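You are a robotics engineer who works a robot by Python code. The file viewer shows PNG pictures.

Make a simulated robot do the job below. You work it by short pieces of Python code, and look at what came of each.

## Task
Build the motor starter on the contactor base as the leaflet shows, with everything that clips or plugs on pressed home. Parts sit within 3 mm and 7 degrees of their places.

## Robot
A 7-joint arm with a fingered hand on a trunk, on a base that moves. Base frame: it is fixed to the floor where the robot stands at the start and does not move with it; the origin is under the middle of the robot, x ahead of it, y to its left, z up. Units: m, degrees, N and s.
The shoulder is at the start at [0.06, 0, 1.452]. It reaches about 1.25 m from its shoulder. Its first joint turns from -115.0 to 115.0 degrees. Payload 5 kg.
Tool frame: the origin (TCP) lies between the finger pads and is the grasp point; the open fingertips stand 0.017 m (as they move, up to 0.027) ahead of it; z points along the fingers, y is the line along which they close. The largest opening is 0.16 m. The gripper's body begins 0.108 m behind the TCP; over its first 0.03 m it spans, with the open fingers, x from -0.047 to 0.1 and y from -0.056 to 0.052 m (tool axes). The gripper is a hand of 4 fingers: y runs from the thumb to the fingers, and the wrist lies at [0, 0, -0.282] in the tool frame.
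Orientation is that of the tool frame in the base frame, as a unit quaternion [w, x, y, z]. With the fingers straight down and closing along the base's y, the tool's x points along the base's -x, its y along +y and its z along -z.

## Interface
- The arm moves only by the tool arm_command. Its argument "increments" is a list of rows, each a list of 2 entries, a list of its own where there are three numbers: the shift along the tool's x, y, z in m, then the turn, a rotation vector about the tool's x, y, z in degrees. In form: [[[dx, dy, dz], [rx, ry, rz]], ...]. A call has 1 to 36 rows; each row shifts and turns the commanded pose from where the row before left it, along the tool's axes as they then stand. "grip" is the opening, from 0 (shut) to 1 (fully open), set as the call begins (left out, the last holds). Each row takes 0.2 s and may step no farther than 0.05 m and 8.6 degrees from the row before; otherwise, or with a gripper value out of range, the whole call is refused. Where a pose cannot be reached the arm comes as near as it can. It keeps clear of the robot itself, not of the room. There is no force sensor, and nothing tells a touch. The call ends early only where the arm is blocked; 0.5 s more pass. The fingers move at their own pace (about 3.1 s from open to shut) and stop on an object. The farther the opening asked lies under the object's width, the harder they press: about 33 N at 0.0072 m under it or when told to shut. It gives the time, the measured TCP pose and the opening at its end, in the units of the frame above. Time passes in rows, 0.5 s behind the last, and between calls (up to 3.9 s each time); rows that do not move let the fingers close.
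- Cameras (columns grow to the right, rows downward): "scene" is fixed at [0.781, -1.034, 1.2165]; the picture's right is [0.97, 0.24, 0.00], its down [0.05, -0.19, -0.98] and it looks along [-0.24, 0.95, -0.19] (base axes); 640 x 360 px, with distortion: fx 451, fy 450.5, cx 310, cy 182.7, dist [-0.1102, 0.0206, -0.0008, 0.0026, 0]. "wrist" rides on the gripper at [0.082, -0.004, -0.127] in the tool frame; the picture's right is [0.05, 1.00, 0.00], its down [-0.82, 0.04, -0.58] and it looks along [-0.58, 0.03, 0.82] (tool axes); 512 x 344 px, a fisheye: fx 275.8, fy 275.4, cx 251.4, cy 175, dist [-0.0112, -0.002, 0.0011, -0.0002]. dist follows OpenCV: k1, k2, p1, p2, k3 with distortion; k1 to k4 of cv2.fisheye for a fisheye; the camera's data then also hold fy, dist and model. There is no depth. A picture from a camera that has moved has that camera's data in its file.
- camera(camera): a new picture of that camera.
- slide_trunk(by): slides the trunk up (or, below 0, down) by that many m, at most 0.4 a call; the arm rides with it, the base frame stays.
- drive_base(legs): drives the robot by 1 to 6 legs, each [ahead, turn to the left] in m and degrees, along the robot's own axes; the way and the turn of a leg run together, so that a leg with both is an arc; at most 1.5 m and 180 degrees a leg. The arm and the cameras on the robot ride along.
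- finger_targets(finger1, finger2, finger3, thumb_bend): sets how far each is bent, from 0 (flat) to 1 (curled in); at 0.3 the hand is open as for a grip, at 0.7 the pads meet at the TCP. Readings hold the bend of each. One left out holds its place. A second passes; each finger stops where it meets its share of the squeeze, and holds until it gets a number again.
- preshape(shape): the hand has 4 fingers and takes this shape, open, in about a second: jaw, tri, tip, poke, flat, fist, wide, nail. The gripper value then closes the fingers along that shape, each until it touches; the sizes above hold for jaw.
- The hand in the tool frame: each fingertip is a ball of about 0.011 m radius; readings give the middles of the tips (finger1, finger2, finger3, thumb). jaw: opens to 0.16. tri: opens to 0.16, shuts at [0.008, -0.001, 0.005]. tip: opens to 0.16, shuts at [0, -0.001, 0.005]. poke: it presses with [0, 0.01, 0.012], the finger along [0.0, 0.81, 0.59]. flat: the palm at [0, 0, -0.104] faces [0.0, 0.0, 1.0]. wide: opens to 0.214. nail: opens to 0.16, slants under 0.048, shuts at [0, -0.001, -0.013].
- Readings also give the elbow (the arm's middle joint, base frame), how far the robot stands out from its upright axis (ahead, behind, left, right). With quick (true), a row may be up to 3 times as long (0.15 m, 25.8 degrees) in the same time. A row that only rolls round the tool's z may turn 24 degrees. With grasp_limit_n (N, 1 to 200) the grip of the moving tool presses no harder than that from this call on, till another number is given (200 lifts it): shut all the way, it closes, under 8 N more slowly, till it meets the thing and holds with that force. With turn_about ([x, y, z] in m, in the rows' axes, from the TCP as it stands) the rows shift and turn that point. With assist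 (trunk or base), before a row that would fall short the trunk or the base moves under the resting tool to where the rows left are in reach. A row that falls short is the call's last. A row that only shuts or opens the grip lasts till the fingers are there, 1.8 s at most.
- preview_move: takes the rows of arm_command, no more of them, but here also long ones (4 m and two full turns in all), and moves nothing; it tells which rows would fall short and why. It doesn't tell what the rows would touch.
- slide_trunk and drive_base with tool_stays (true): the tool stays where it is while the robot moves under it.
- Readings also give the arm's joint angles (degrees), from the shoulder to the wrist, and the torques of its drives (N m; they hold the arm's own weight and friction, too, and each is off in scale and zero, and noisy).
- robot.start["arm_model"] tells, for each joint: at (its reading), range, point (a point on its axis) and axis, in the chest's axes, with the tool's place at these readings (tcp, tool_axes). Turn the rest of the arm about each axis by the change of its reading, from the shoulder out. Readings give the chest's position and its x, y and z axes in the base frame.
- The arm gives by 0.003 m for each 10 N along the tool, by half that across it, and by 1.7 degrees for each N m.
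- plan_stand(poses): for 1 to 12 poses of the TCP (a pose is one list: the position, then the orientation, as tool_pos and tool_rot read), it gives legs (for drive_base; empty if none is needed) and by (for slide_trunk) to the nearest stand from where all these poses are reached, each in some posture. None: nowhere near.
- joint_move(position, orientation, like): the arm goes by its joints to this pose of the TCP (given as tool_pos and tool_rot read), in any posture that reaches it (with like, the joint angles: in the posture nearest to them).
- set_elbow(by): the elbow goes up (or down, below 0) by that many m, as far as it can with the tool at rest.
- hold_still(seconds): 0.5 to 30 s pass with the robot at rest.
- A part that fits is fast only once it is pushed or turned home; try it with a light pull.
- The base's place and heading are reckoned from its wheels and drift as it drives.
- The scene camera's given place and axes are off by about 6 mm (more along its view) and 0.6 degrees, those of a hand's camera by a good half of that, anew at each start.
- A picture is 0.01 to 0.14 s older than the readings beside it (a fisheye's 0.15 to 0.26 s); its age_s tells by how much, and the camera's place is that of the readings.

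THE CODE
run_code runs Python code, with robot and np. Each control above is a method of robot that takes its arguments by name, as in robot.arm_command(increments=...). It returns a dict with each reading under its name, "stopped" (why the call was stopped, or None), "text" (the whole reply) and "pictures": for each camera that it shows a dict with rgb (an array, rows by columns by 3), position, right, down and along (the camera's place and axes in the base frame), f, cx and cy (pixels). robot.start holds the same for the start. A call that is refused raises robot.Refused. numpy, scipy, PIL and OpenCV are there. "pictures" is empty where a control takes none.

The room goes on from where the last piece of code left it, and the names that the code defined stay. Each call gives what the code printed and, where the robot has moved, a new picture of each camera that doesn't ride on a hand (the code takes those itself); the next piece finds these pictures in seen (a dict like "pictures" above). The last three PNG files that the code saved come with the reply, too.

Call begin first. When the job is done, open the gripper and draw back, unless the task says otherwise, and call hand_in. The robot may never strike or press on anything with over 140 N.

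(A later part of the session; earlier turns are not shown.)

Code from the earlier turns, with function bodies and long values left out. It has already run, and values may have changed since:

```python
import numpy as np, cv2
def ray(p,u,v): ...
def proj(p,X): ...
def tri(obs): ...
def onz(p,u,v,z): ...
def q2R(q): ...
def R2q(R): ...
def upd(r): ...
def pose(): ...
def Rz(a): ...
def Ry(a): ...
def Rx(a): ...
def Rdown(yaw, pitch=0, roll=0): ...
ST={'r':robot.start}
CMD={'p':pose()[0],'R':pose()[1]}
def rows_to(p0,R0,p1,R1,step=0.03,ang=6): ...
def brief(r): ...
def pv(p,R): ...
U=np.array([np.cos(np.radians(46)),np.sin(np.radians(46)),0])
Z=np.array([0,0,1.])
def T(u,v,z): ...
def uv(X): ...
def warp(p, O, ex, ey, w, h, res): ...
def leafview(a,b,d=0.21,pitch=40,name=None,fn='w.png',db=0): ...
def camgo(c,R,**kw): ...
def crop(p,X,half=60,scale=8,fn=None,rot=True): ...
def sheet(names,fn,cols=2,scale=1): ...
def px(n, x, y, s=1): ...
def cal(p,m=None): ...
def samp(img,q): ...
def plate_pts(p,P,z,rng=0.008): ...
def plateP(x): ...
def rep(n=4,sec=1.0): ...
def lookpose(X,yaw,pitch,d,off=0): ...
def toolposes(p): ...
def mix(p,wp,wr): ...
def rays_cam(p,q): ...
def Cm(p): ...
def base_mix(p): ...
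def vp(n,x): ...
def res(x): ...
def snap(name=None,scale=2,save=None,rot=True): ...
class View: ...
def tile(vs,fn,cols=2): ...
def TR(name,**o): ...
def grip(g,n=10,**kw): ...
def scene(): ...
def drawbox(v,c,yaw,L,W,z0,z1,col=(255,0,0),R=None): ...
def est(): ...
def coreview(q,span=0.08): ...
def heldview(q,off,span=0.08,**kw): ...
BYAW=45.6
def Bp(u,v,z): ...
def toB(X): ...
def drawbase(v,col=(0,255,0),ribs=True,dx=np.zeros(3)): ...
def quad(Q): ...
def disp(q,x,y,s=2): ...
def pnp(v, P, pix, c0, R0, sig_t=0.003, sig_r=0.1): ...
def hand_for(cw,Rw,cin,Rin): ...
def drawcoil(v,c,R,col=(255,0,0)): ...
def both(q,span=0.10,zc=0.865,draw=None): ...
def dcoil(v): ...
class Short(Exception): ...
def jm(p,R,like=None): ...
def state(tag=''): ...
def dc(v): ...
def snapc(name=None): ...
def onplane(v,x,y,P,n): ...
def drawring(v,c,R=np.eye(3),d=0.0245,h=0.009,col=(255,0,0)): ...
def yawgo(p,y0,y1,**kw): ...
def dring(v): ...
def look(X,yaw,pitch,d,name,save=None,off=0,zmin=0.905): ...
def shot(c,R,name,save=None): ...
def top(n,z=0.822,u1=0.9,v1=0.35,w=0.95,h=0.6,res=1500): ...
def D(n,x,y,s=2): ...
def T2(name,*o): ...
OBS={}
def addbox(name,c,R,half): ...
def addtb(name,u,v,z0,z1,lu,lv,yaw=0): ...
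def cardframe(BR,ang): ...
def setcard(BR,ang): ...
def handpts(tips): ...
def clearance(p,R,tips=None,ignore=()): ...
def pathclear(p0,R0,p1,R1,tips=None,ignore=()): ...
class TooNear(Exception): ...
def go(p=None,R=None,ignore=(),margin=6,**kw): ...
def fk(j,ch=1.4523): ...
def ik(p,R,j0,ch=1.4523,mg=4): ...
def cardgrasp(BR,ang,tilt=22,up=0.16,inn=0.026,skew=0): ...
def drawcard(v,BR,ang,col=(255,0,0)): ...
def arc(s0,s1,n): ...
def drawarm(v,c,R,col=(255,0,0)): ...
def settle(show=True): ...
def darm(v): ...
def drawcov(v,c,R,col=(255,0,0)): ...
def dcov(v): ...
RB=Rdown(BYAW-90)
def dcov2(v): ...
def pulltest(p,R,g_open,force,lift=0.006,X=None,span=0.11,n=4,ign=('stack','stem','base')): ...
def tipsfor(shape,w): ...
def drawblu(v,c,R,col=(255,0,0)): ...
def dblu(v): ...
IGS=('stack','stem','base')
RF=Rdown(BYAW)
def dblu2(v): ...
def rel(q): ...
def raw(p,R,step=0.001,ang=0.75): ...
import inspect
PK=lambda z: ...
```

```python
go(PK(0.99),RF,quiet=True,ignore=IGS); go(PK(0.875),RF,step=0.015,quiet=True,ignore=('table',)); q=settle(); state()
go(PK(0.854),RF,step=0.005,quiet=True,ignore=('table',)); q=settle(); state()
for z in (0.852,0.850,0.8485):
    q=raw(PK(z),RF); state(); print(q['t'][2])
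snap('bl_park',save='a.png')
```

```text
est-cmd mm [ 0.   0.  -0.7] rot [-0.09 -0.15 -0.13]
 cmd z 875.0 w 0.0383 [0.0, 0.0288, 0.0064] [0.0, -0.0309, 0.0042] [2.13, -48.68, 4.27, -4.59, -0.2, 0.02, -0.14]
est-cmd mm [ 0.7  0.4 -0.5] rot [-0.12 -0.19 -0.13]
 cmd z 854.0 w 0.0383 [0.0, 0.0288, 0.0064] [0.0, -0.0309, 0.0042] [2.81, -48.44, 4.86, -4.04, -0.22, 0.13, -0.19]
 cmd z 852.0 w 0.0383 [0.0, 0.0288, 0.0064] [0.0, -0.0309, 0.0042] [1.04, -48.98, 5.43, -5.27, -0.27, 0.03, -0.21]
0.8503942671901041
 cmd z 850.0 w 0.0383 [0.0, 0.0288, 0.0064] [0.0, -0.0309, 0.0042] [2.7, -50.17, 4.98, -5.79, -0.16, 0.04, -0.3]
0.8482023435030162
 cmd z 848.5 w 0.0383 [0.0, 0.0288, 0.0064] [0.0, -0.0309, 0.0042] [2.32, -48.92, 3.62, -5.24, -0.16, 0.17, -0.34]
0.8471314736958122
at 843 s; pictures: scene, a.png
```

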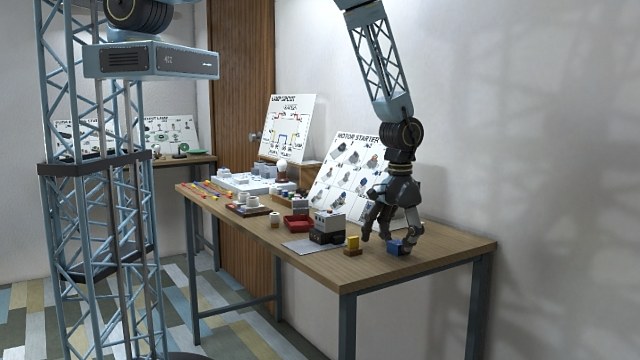

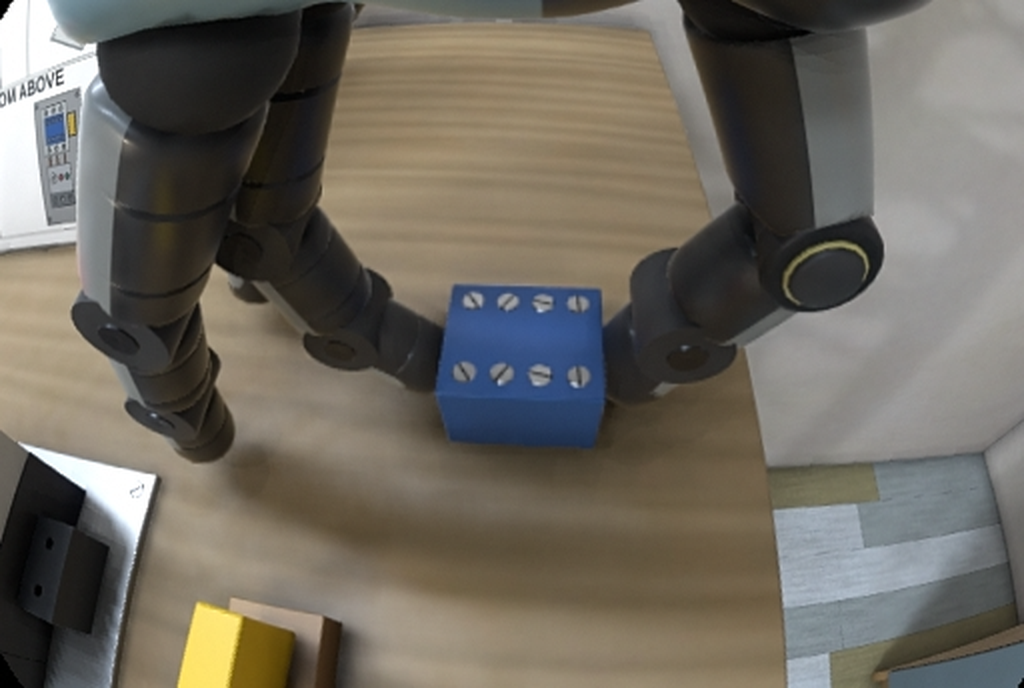

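```python
for z in (0.8475,0.8465):
    q=raw(PK(z),RF); state(); print(q['t'][2])
v=View(q,PK(0.84),0.09,N=700,gamma=0.8); drawblu(v,PK(0.8515),Rz(BYAW)); tile([v],'a.png',1)
```

```text
 cmd z 847.5 w 0.0383 [0.0, 0.0288, 0.0064] [0.0, -0.0309, 0.0042] [2.02, -47.77, 3.69, -4.92, -0.11, -0.04, -0.24]
0.8452192922810832
 cmd z 846.5 w 0.0383 [0.0, 0.0288, 0.0064] [0.0, -0.0309, 0.0042] [1.92, -48.15, 5.8, -4.35, -0.06, 0.04, -0.43]
0.844453388807729
at 845 s; pictures: scene, a.png
```

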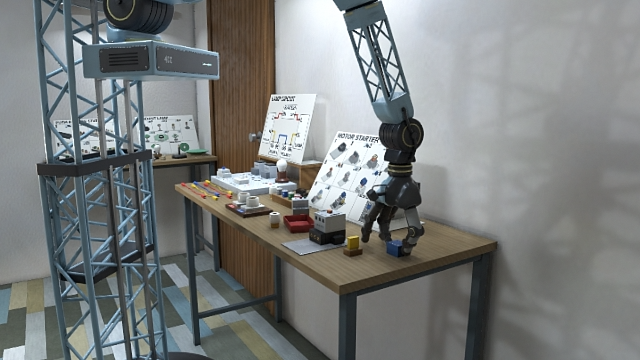

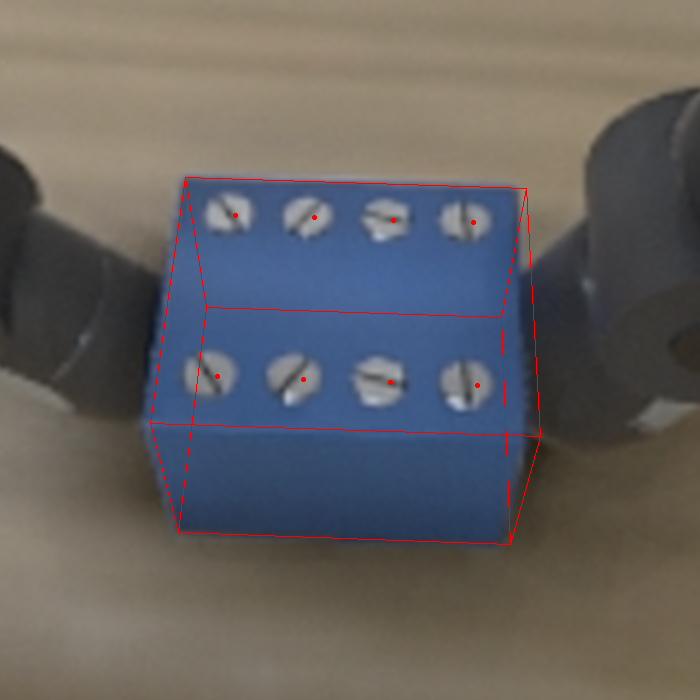

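```python
grip(0.4,10); state('open'); q=settle(); 
go(PK(0.90),RF,step=0.01,quiet=True,ignore=('table',)); q=settle(); snap('bl_pk2',save='a.png')
addtb('blue',0.55,-0.48,0.82,0.852,0.038,0.046,0)
```

```text
open cmd z 846.5 w 0.0643 [-0.0002, 0.0429, 0.0062] [-0.0002, -0.0453, 0.0044] [2.55, -47.07, 3.63, -6.1, -0.46, 0.15, -0.13]
est-cmd mm [ 0.3  0.4 -1.4] rot [-0.1  -0.18 -0.16]
est-cmd mm [-0.  1. -1.] rot [ 0.01  0.09 -0.11]
at 851 s; pictures: scene, a.png
```

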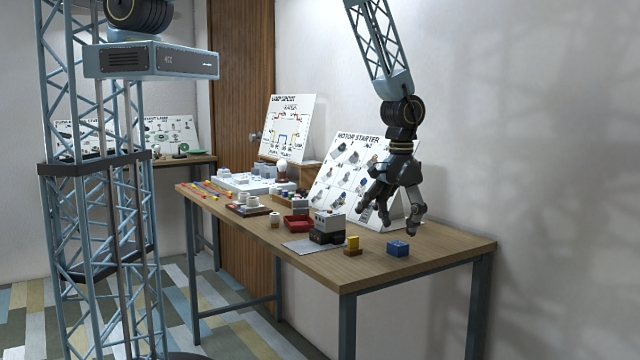

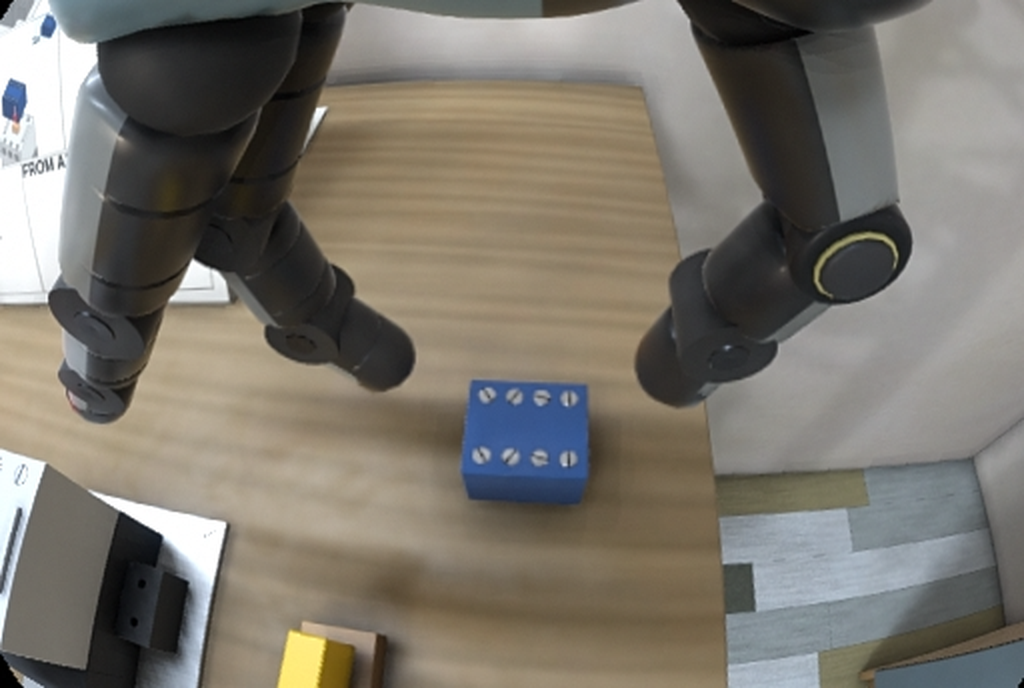

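```python
go(PK(1.0),RF,quiet=True,ignore=('table',)); 
print(RB is not None, np.round(RB-Rdown(-44.4),3).max())
go(Bp(0.001,-0.06,1.0),RB,quiet=True,ang=8); grip(0.125,8,grasp_limit_n=200)
go(Bp(0.001,0,0.99),RB,quiet=True,ignore=IGS); go(Bp(0.001,0,0.93),RB,step=0.012,quiet=True,ignore=IGS); q=settle(); state()
print(pathclear(Bp(0.001,0,0.93),RB,Bp(0.001,0,0.905),RB,None,IGS))
v=both(q,0.12,0.89,lambda v: drawcov(v,Bp(0,0,0.901),Rz(BYAW)))
```

```text
True 0.0
est-cmd mm [ 0.5  0.7 -0.2] rot [-0.01 -0.02  0.05]
 cmd z 930.0 w 0.0205 [-0.0001, 0.0199, 0.0063] [0.0, -0.0229, 0.0043] [1.49, -40.02, 0.83, -0.07, -0.27, 0.04, -0.33]
[(50.3, 'socket'), (62.7, 'plate'), (63.7, 'card'), (66.2, 'table')]
at 861 s; pictures: scene, a.png
```

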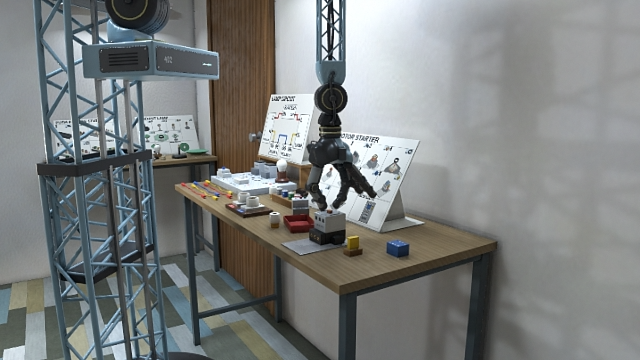

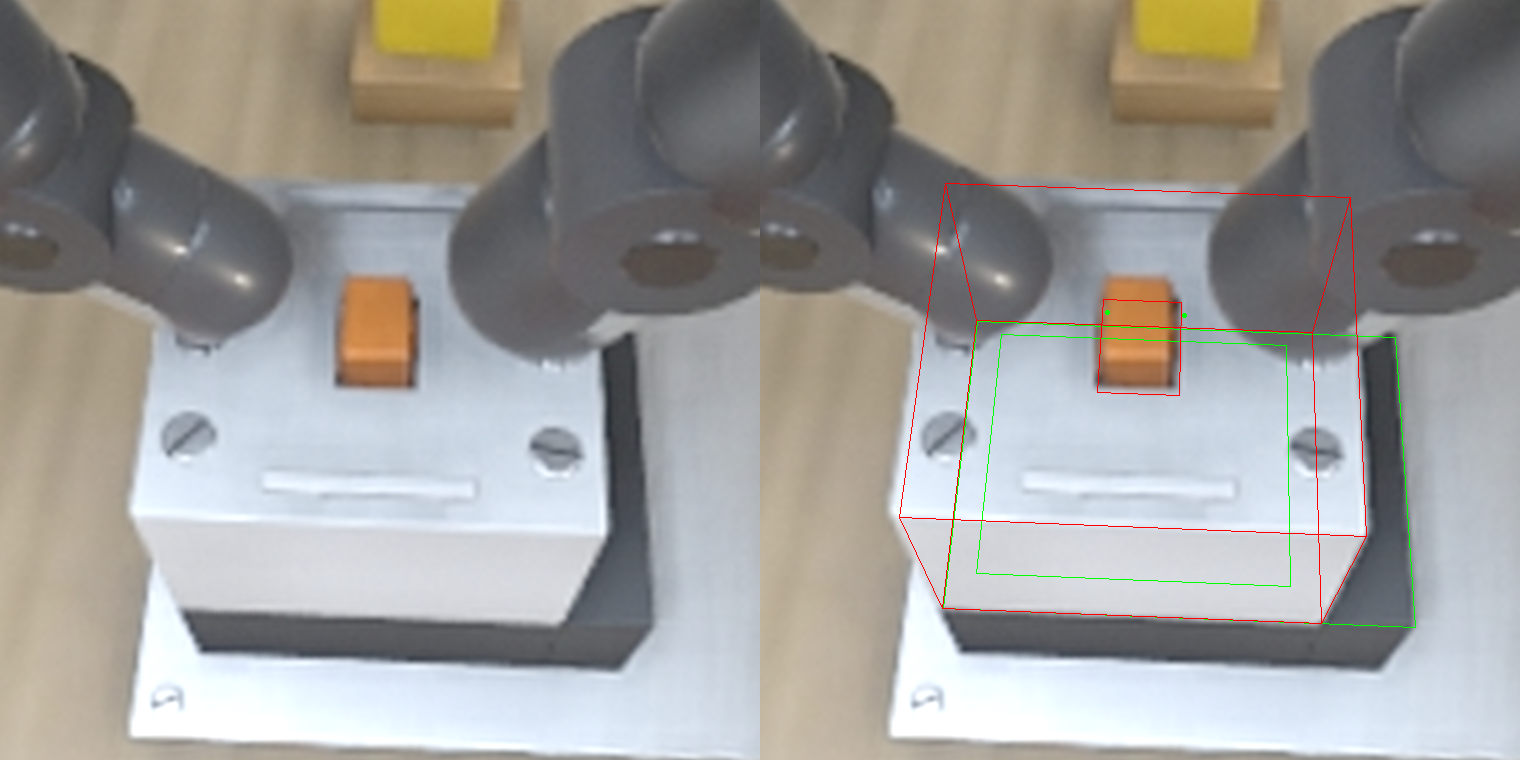

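```python
go(Bp(0.001,0,0.922),RB,step=0.004,quiet=True,ignore=IGS)
for z in (0.918,0.914,0.910,0.907,0.905):
    q=raw(Bp(0.001,0,z),RB); state(); print('   z',round(q['t'][2]*1000,1), np.round(toB(q['t'])*1000,1))
upd(robot.hold_still(seconds=1.0)); q1=snapc(); state('held')
raw(Bp(0.001,0,0.922),RB); go(Bp(0.001,0,0.93),RB,step=0.004,quiet=True,ignore=IGS); q=settle(); state()
tile([View(q1,Bp(0,0,0.89),0.12,N=760,gamma=0.7),View(q,Bp(0,0,0.89),0.12,N=760,gamma=0.7)],'a.png')
```

```text
cmd z 918.0 w 0.0207 [-0.0001, 0.0199, 0.0063] [0.0002, -0.0224, 0.0037] [1.63, -36.1, 0.31, -2.01, -0.3, -0.12, -0.22]
   z 920.7 [  1.4  -0.8 920.7]
 cmd z 914.0 w 0.0195 [-0.0001, 0.0199, 0.0063] [0.0002, -0.0224, 0.0037] [2.06, -29.15, -0.15, -0.96, -0.32, -0.08, -0.08]
   z 920.8 [  1.4  -0.8 920.8]
 cmd z 910.0 w 0.0213 [-0.0001, 0.0199, 0.0063] [0.0002, -0.0224, 0.0037] [3.25, -24.63, -0.12, 0.36, -0.47, -0.28, -0.17]
   z 920.4 [  1.1  -0.4 920.4]
 cmd z 907.0 w 0.0207 [-0.0001, 0.0199, 0.0063] [-0.0005, -0.0232, 0.004] [1.7, -20.3, 0.56, 1.36, -0.19, -0.29, -0.07]
   z 920.5 [  1.5  -0.4 920.5]
 cmd z 905.0 w 0.019 [-0.0001, 0.0199, 0.0063] [-0.0005, -0.0222, 0.0037] [0.58, -17.64, 1.3, 0.37, -0.12, -0.67, -0.06]
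   z 920.8 [  1.1  -0.4 920.8]
held cmd z 905.0 w 0.0182 [-0.0001, 0.0199, 0.0063] [-0.0005, -0.0222, 0.0037] [1.64, -15.68, -1.17, -0.05, -0.27, -0.62, -0.17]
est-cmd mm [-0.1  0.4 -0.4] rot [-0.03 -0.04  0.03]
 cmd z 930.0 w 0.0204 [-0.0004, 0.0208, 0.0062] [-0.0001, -0.023, 0.004] [1.6, -39.7, -0.48, -0.5, -0.24, -0.18, -0.25]
at 875 s; pictures: scene, a.png
```

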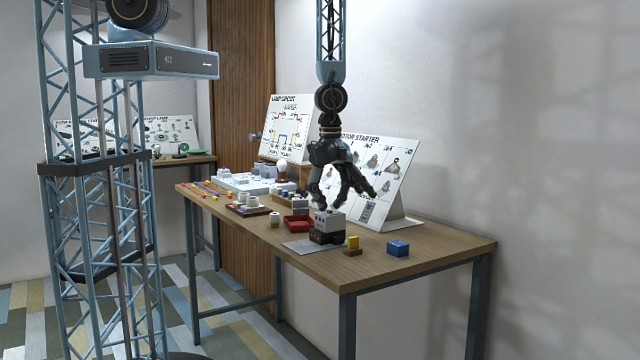

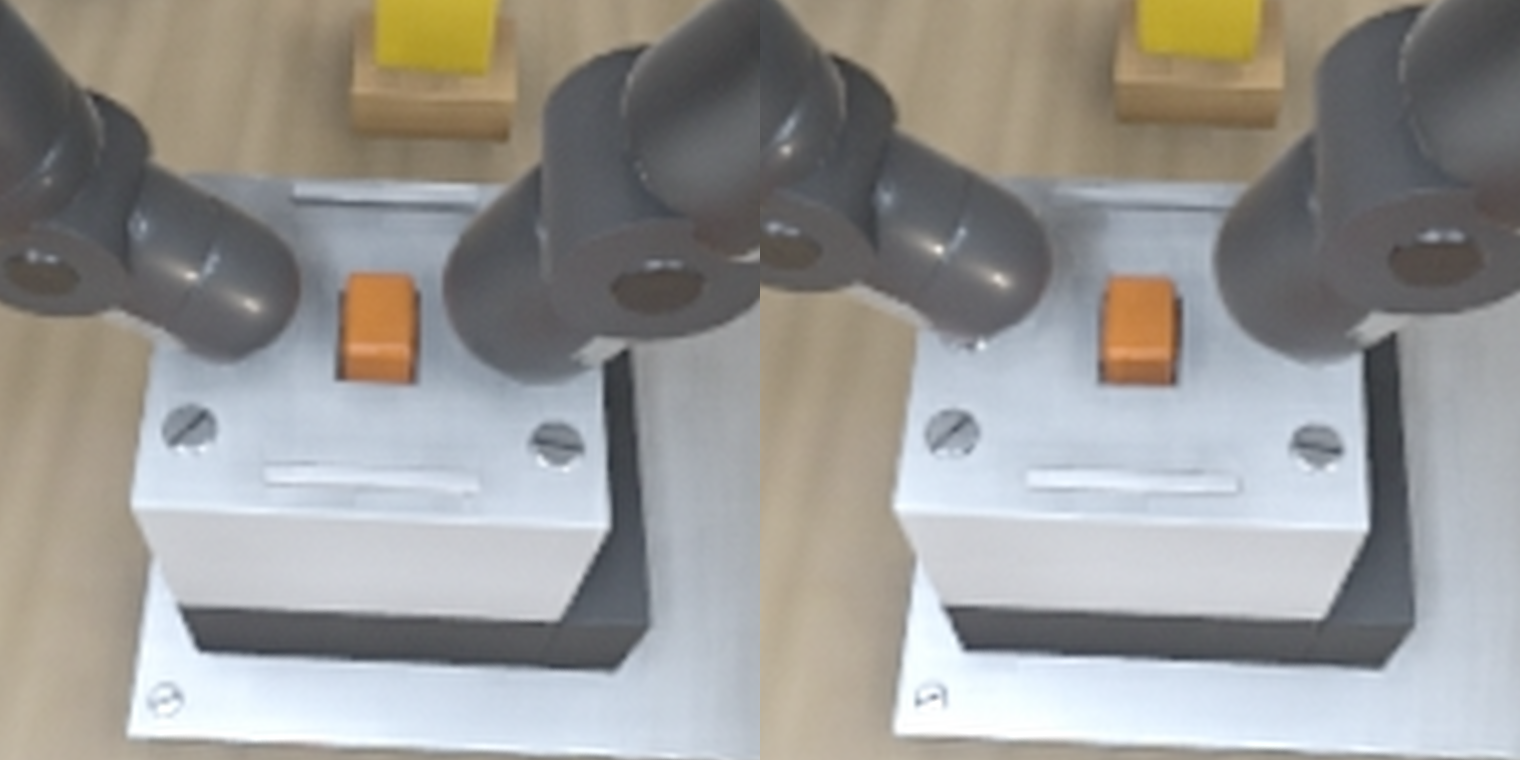

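```python
go(Bp(0.0005,0,0.94),RB,step=0.005,quiet=True,ignore=IGS); grip(0.5,10); state('open')
pulltest(Bp(0.0005,0,0.894),RB,0.5,2,X=Bp(0,0,0.885))
```

```text
open cmd z 940.0 w 0.0793 [-0.0001, 0.0502, 0.007] [0.0, -0.0527, 0.0042] [2.78, -40.49, 1.6, -1.18, -0.35, -0.25, -0.25]
est-cmd mm [-0.2  0.2 -1.1] rot [0.06 0.   0.03]
shut cmd z 894.0 w 0.0632 [-0.0006, 0.0429, 0.0067] [0.0, -0.045, 0.0042] [1.99, -41.42, -0.28, -0.06, -0.15, -0.16, -0.32]
 cmd z 895.5 w 0.0634 [-0.0006, 0.0429, 0.0067] [0.0, -0.045, 0.0042] [1.84, -42.74, 0.95, 0.03, -0.31, -0.04, -0.08]
   z 893.6
 cmd z 897.0 w 0.0634 [-0.0006, 0.0429, 0.0067] [0.0, -0.045, 0.0042] [2.69, -42.23, 1.8, 0.63, -0.44, 0.06, -0.21]
   z 895.1
 cmd z 898.5 w 0.0634 [-0.0006, 0.0429, 0.0067] [0.0, -0.045, 0.0042] [1.07, -41.99, 0.41, -0.44, -0.28, 0.16, -0.11]
   z 895.7
 cmd z 900.0 w 0.0634 [-0.0006, 0.0429, 0.0067] [0.0, -0.045, 0.0042] [1.75, -41.99, 0.79, -1.01, -0.3, -0.06, -0.18]
   z 897.5
at 893 s; pictures: scene, a.png
```

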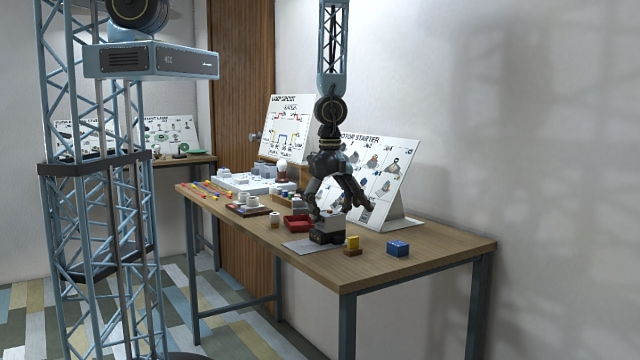

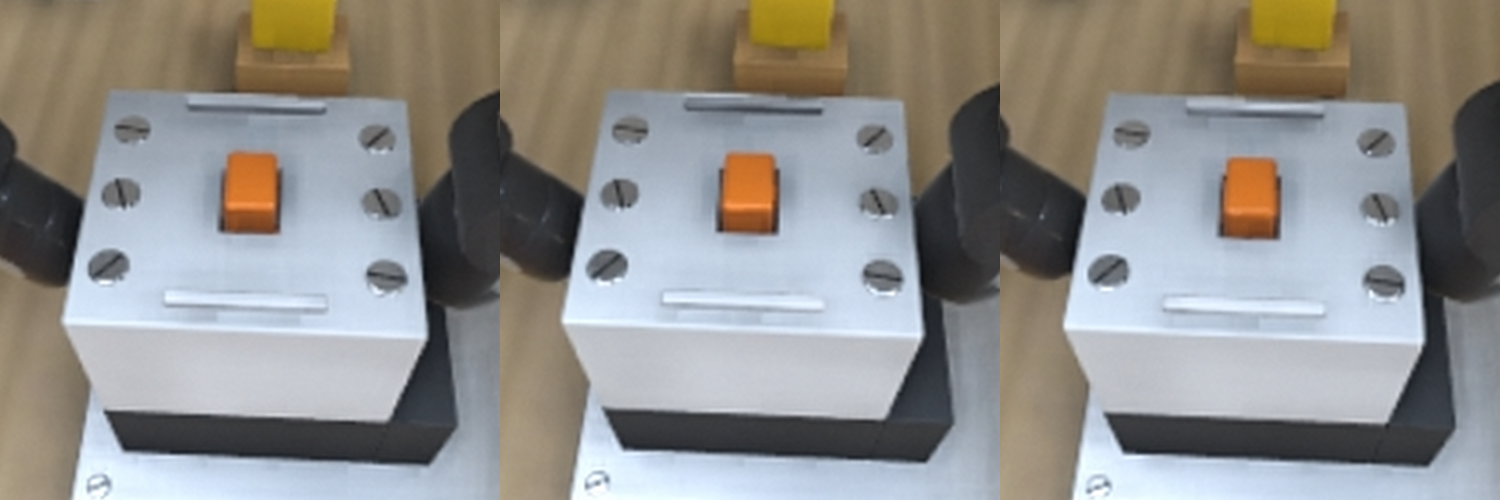

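```python
grip(0.52,10); state('open')
go(Bp(0.0005,0,0.94),RB,step=0.008,quiet=True,ignore=IGS); q=settle()
va=View(q,Bp(0,0,0.89),0.11,N=700,gamma=0.7); drawcov(va,Bp(0,0,0.901),Rz(BYAW))
go(Bp(0.0,-0.03,1.0),RB,quiet=True,ignore=IGS); go(PK(1.0),RF,quiet=True,ang=8); grip(0.42,5,grasp_limit_n=15)
go(PK(0.88),RF,quiet=True,ignore=('table','blue')); q=settle()
v=View(q,PK(0.84),0.09,N=700,gamma=0.8); drawblu(v,PK(0.8515),Rz(BYAW)); tile([va,v],'a.png',2); vb=v
```

```text
open cmd z 900.0 w 0.0822 [0.0001, 0.052, 0.0057] [0.0, -0.0536, 0.0036] [1.46, -42.28, 1.04, -1.55, -0.23, 0.02, 0.05]
est-cmd mm [ 0.3  0.1 -1.2] rot [-0.03  0.    0.02]
est-cmd mm [-0.9  0.6 -1. ] rot [-0.04 -0.03 -0.06]
at 906 s; pictures: scene, a.png
```

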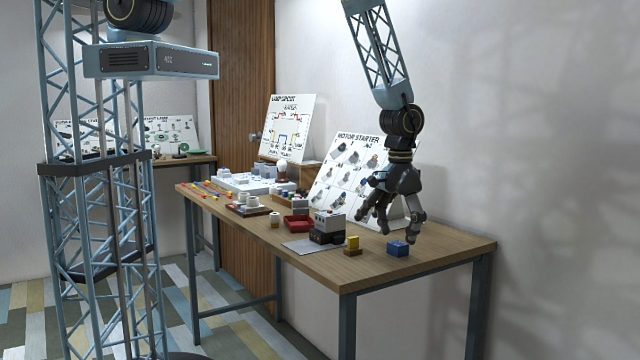

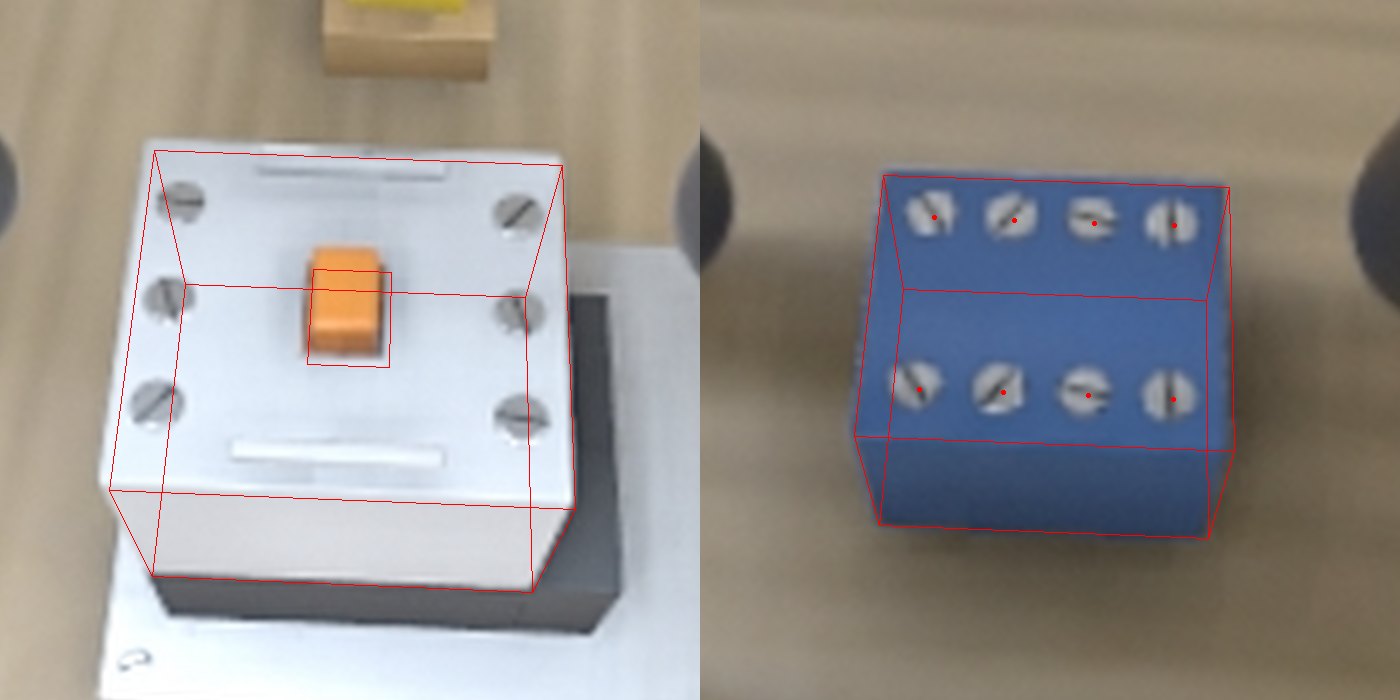

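```python
go(PK(0.8485)+0.0005*U,RF,step=0.008,quiet=True,ignore=('table','blue')); settle()
grip(0,8,grasp_limit_n=18); upd(robot.hold_still(seconds=2)); state('shut')
go(CMD['p']+0.02*Z,RF,step=0.005,quiet=True,ignore=('table','blue')); go(PK(0.99),RF,quiet=True,ignore=('table','blue')); del OBS['blue']
go(Bp(0,0,0.99),RF,quiet=True,ignore=IGS); go(Bp(0,0,0.95),RF,step=0.01,quiet=True,ignore=IGS); q=settle(); state()
v=View(q,Bp(0,0,0.93),0.10,N=900,gamma=0.8); v0=View(q,Bp(0,0,0.93),0.10,N=900,gamma=0.8); drawblu(v,Bp(0,0,0.953),Rz(BYAW)); drawcov(v,Bp(0,0,0.901),Rz(BYAW),(0,0,255)); tile([v0,v],'a.png',2); vb=v
```

```text
est-cmd mm [-0.3  0.3 -1.8] rot [ 0.01 -0.02 -0.05]
shut cmd z 848.5 w 0.039 [-0.0003, 0.0286, 0.0055] [-0.0003, -0.0314, 0.0038] [1.7, -47.05, 6.25, -2.6, -0.2, 0.07, -0.07]
est-cmd mm [ 0.4  0.5 -1.9] rot [ 0.07  0.09 -0.04]
 cmd z 950.0 w 0.0391 [-0.0003, 0.0286, 0.0055] [-0.0003, -0.0314, 0.0038] [1.83, -40.86, 0.84, -0.49, -0.22, -0.1, -0.15]
at 919 s; pictures: scene, a.png
```

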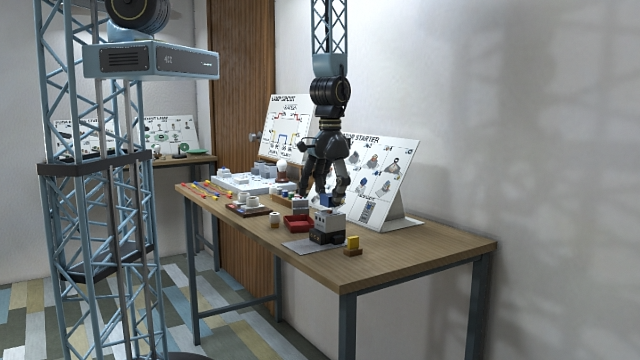

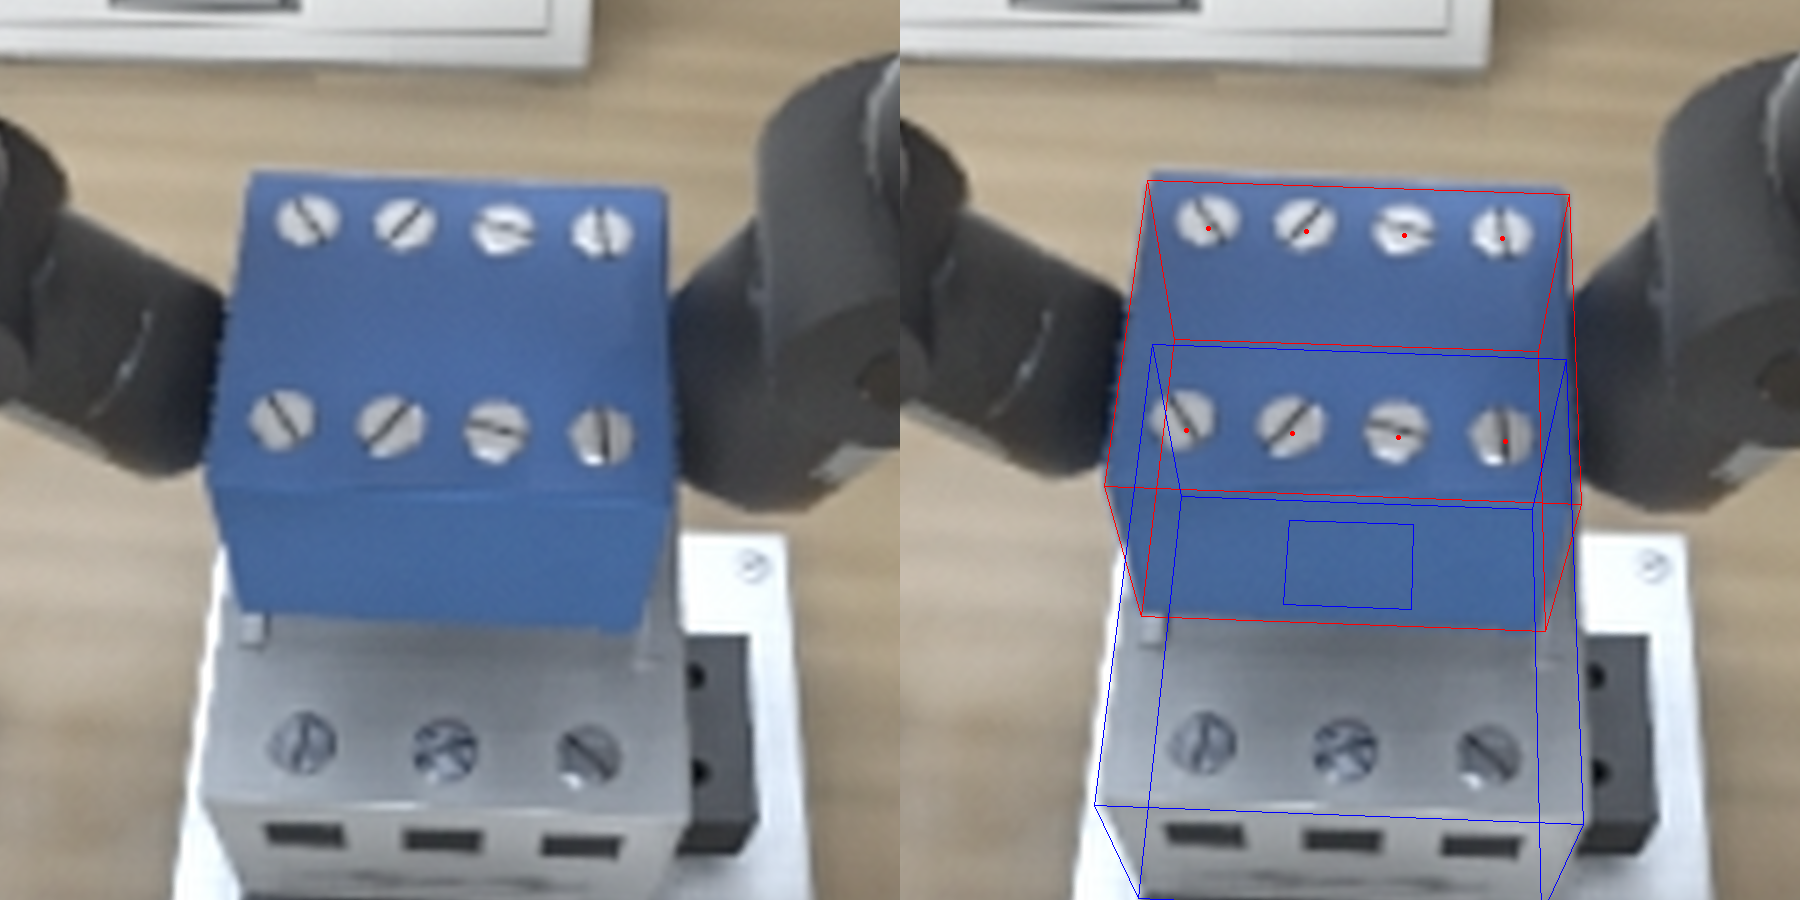

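```python
bx=lambda z: Bp(0.0002,-0.0008,z)
go(bx(0.942),RF,step=0.003,quiet=True,ignore=IGS)
ims=[]
for z in (0.937,0.933,0.930,0.928,0.926):
    q=raw(bx(z),RF); state(); print('   ',np.round(toB(q['t'])*1000,1))
    if z in (0.933,0.926):
        v=View(q,Bp(0,0,0.915),0.10,N=800,gamma=0.8); drawblu(v,Bp(0.0005,-0.0008,0.931),Rz(BYAW)); ims.append(v)
tile(ims,'a.png',2)
```

```text
cmd z 937.0 w 0.0391 [-0.0003, 0.0286, 0.0055] [-0.0003, -0.0314, 0.0038] [1.94, -42.26, 0.45, -1.29, -0.42, 0.15, -0.17]
    [  0.3  -0.2 934.7]
 cmd z 933.0 w 0.039 [-0.0003, 0.0286, 0.0055] [-0.0003, -0.0319, 0.0036] [0.97, -40.37, 1.88, -0.26, 0.01, -0.04, -0.11]
    [  0.3   0.2 931.3]
 cmd z 930.0 w 0.039 [-0.0003, 0.0286, 0.0055] [-0.0003, -0.0319, 0.0036] [1.16, -40.5, 0.92, -1.71, -0.28, -0.02, -0.28]
    [ -0.3   0.3 927.5]
 cmd z 928.0 w 0.039 [-0.0003, 0.0286, 0.0055] [-0.0003, -0.0319, 0.0036] [1.91, -40.5, 0.35, -1.24, -0.3, -0.06, -0.07]
    [ -0.2  -0.2 927.3]
 cmd z 926.0 w 0.039 [-0.0003, 0.0286, 0.0055] [-0.0003, -0.0308, 0.0032] [1.33, -38.16, 1.45, -0.59, -0.53, -0.1, -0.04]
    [  0.1  -0.4 926.7]
at 927 s; pictures: scene, a.png
```

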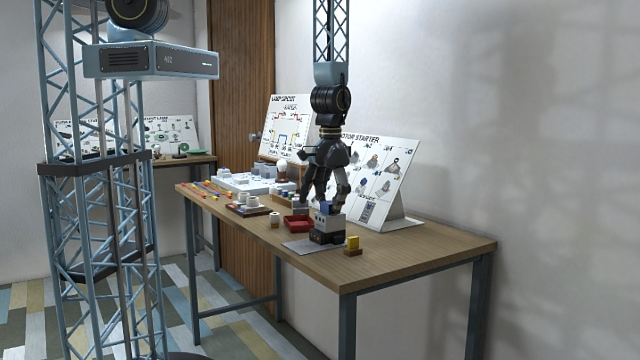

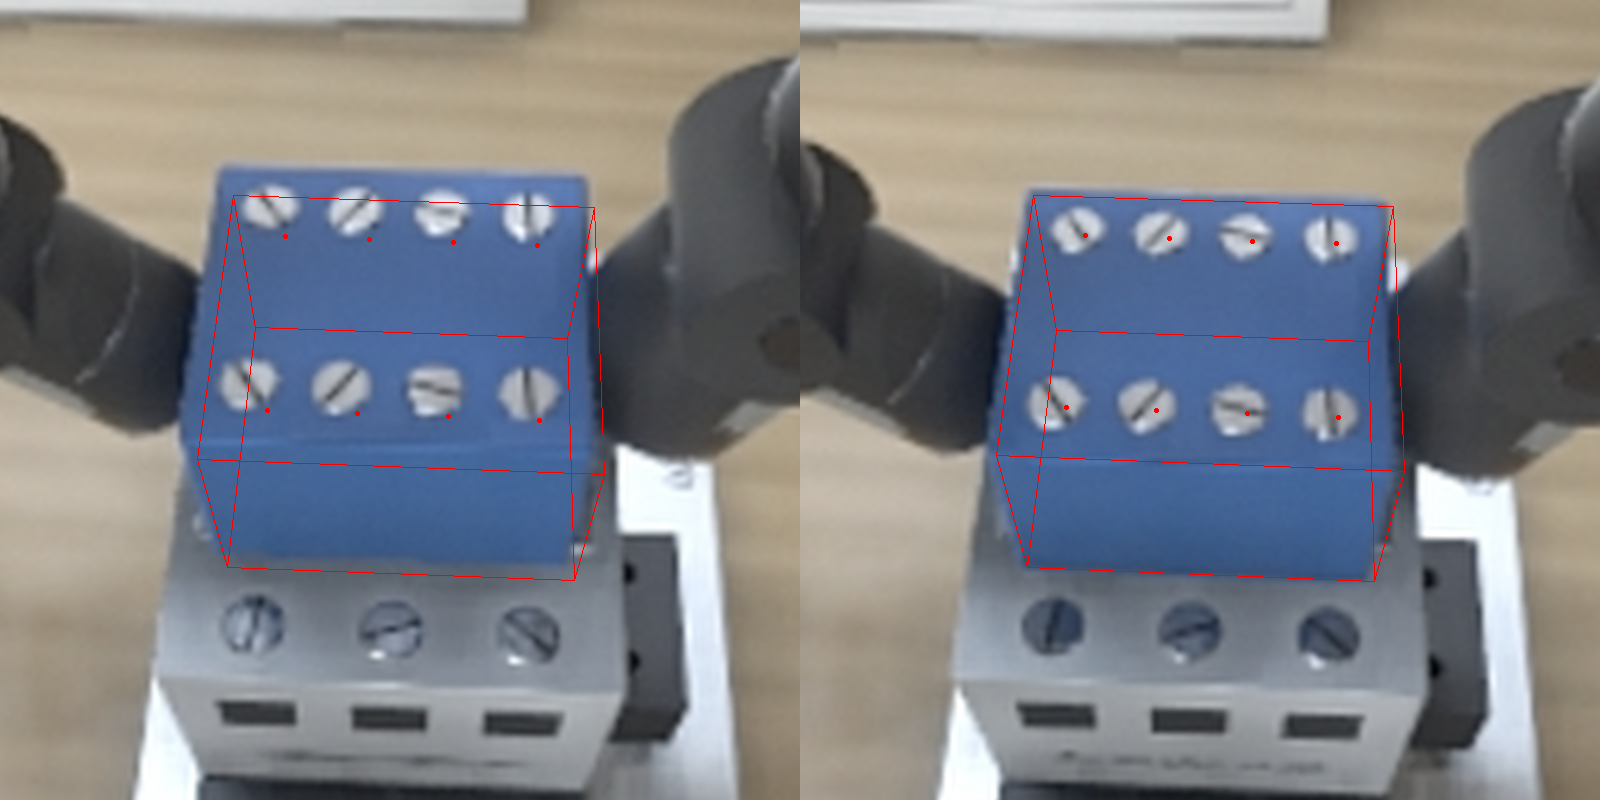

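```python
q=raw(bx(0.9272),RF); grip(0.42,10); state('open')
go(bx(0.965),RF,step=0.008,quiet=True,ignore=IGS); q=settle()
v1=View(q,Bp(0,0,0.915),0.10,N=800,gamma=0.8); drawblu(v1,Bp(0.0005,-0.0005,0.931),Rz(BYAW))
grip(0.06,12,grasp_limit_n=200); go(Bp(0.0003,0.0005,0.955),RF,step=0.004,quiet=True,ignore=IGS); q=settle(); state()
v2=View(q,Bp(0,0,0.915),0.10,N=800,gamma=0.8); tile([v1,v2],'a.png',2)
```

```text
open cmd z 927.2 w 0.0659 [0.0001, 0.0441, 0.0077] [-0.0002, -0.0463, 0.0057] [1.64, -41.03, -0.38, -0.83, -0.29, 0.15, -0.1]
est-cmd mm [ 0.2  0.3 -1.7] rot [ 0.02  0.07 -0.02]
est-cmd mm [ 0.4  0.2 -1.6] rot [0.05 0.07 0.02]
 cmd z 955.0 w 0.008 [-0.0003, 0.0151, 0.0059] [0.0001, -0.0165, 0.0038] [1.75, -39.33, -0.03, -1.61, -0.13, 0.03, -0.08]
at 939 s; pictures: scene, a.png
```

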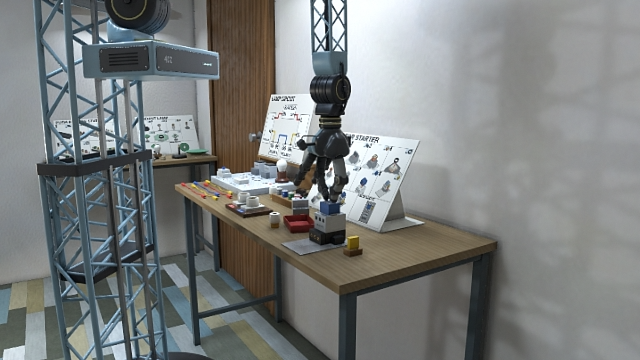

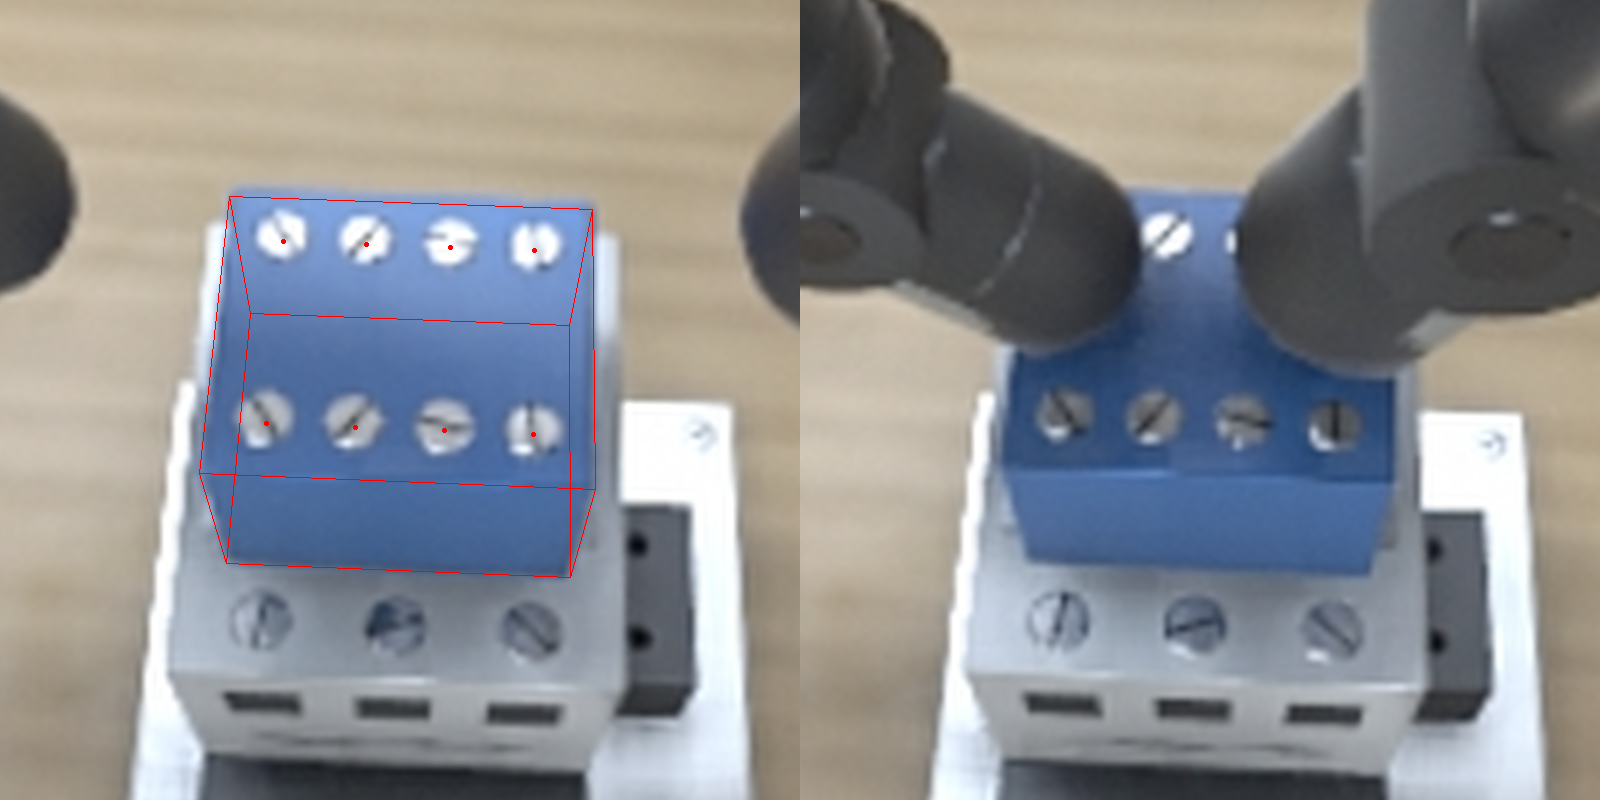

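```python
px=lambda z: Bp(0.0003,0.0005,z)
for z in (0.950,0.947,0.944,0.941,0.939):
    q=raw(px(z),RF); state(); print('   ',np.round(toB(q['t'])*1000,1))
upd(robot.hold_still(seconds=0.8)); q1=snapc(); state('held')
raw(px(0.951),RF); go(px(0.96),RF,step=0.004,quiet=True,ignore=IGS); q=settle(); state()
v1=View(q1,Bp(0,0,0.915),0.10,N=800,gamma=0.8); v2=View(q,Bp(0,0,0.915),0.10,N=800,gamma=0.8); drawblu(v2,Bp(0.0005,-0.0005,0.931),Rz(BYAW)); tile([v1,v2],'a.png',2)
```

```text
cmd z 950.0 w 0.0096 [-0.0003, 0.015, 0.0054] [0.0001, -0.0165, 0.0038] [1.28, -37.62, 0.02, -1.3, -0.22, -0.23, -0.26]
    [  0.1   1.  950.7]
 cmd z 947.0 w 0.0103 [-0.0003, 0.015, 0.0054] [0.0001, -0.0165, 0.0038] [1.48, -32.75, 0.77, -0.63, -0.14, -0.41, 0.02]
    [  0.4   0.6 950.8]
 cmd z 944.0 w 0.0094 [0.0002, 0.0153, 0.0057] [0.0001, -0.0165, 0.0038] [3.26, -29.33, -0.31, -2.0, -0.19, -0.04, -0.19]
    [  0.4   0.9 950.7]
 cmd z 941.0 w 0.0091 [0.0002, 0.0153, 0.0057] [0.0001, -0.0165, 0.0038] [1.09, -24.34, 0.34, -1.41, -0.32, -0.36, -0.01]
    [  0.2   0.8 950.1]
 cmd z 939.0 w 0.0106 [0.0004, 0.0159, 0.0054] [0.0001, -0.0165, 0.0038] [1.09, -23.1, -0.26, -1.26, -0.03, -0.67, -0.01]
    [  0.    0.2 950.1]
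held cmd z 939.0 w 0.0088 [-0.0004, 0.0148, 0.0059] [0.0001, -0.0165, 0.0038] [2.53, -21.02, 0.73, -0.73, -0.41, -0.5, -0.28]
est-cmd mm [-0.1  0.  -1.1] rot [0.09 0.06 0.01]
 cmd z 960.0 w 0.0098 [0.0002, 0.0158, 0.0069] [-0.0002, -0.0181, 0.004] [1.29, -39.68, 0.59, -0.74, -0.18, 0.09, -0.09]
at 952 s; pictures: scene, a.png
```

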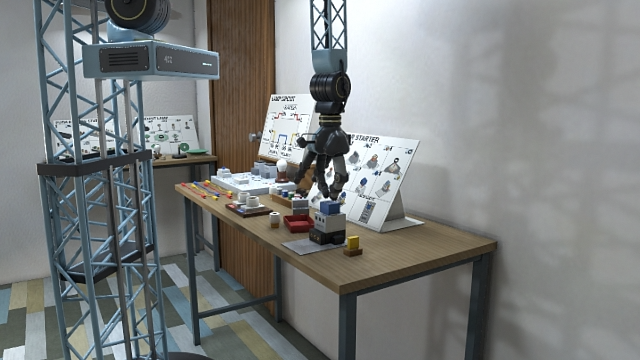

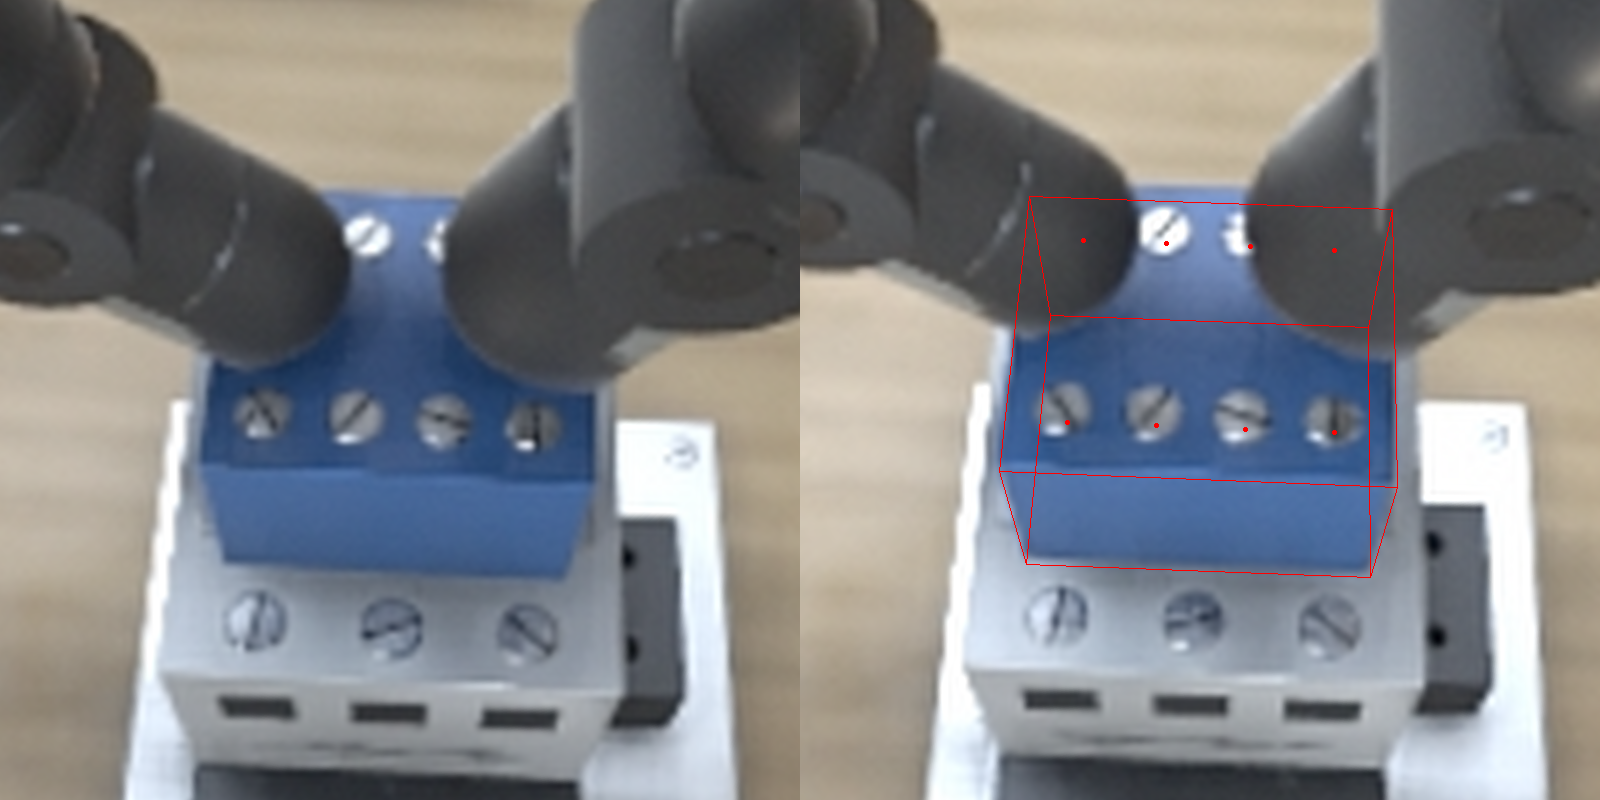

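```python
go(px(0.952),RF,step=0.004,quiet=True,ignore=IGS)
for z in (0.945,0.940,0.938,0.9365):
    q=raw(px(z),RF); state(); print('   ',np.round(toB(q['t'])*1000,1))
    if abs(ST['r']['fingertips'][1][1]-0.015)>0.003: break
q1=snapc()
raw(px(0.951),RF); go(px(0.975),RF,step=0.004,quiet=True,ignore=IGS); grip(0.4,8); q=settle(); state()
v1=View(q1,Bp(0,0,0.915),0.10,N=800,gamma=0.8); v2=View(q,Bp(0,0,0.915),0.10,N=800,gamma=0.8); drawblu(v2,Bp(0.0005,-0.0005,0.931),Rz(BYAW)); tile([v1,v2],'a.png',2)
```

```text
cmd z 945.0 w 0.0104 [0.0, 0.0158, 0.0059] [-0.0004, -0.0168, 0.0042] [2.19, -30.18, 1.82, -1.35, -0.38, -0.18, -0.14]
    [ -0.3  -0.3 950.4]
 cmd z 940.0 w 0.0097 [-0.0006, 0.016, 0.0058] [-0.0004, -0.0168, 0.0042] [2.34, -23.69, 0.01, -1.24, -0.41, -0.62, -0.06]
    [  0.8  -0.3 949.9]
 cmd z 938.0 w 0.0103 [0.0001, 0.0165, 0.0054] [-0.0004, -0.0168, 0.0042] [0.4, -20.28, 1.4, -0.72, -0.15, -0.77, -0.36]
    [  0.6   0.3 950.2]
 cmd z 936.5 w 0.0104 [0.0001, 0.0165, 0.0054] [-0.0004, -0.0168, 0.0042] [3.32, -19.44, 0.74, -1.96, -0.27, -0.64, -0.16]
    [  0.7   0.2 950.2]
est-cmd mm [ 0.2 -0.1 -0.4] rot [ 0.04  0.13 -0.06]
 cmd z 975.0 w 0.0635 [-0.0001, 0.042, 0.0061] [-0.0002, -0.0433, 0.0039] [1.75, -38.73, 1.24, -1.89, -0.26, 0.2, -0.19]
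at 968 s; pictures: scene, a.png
```

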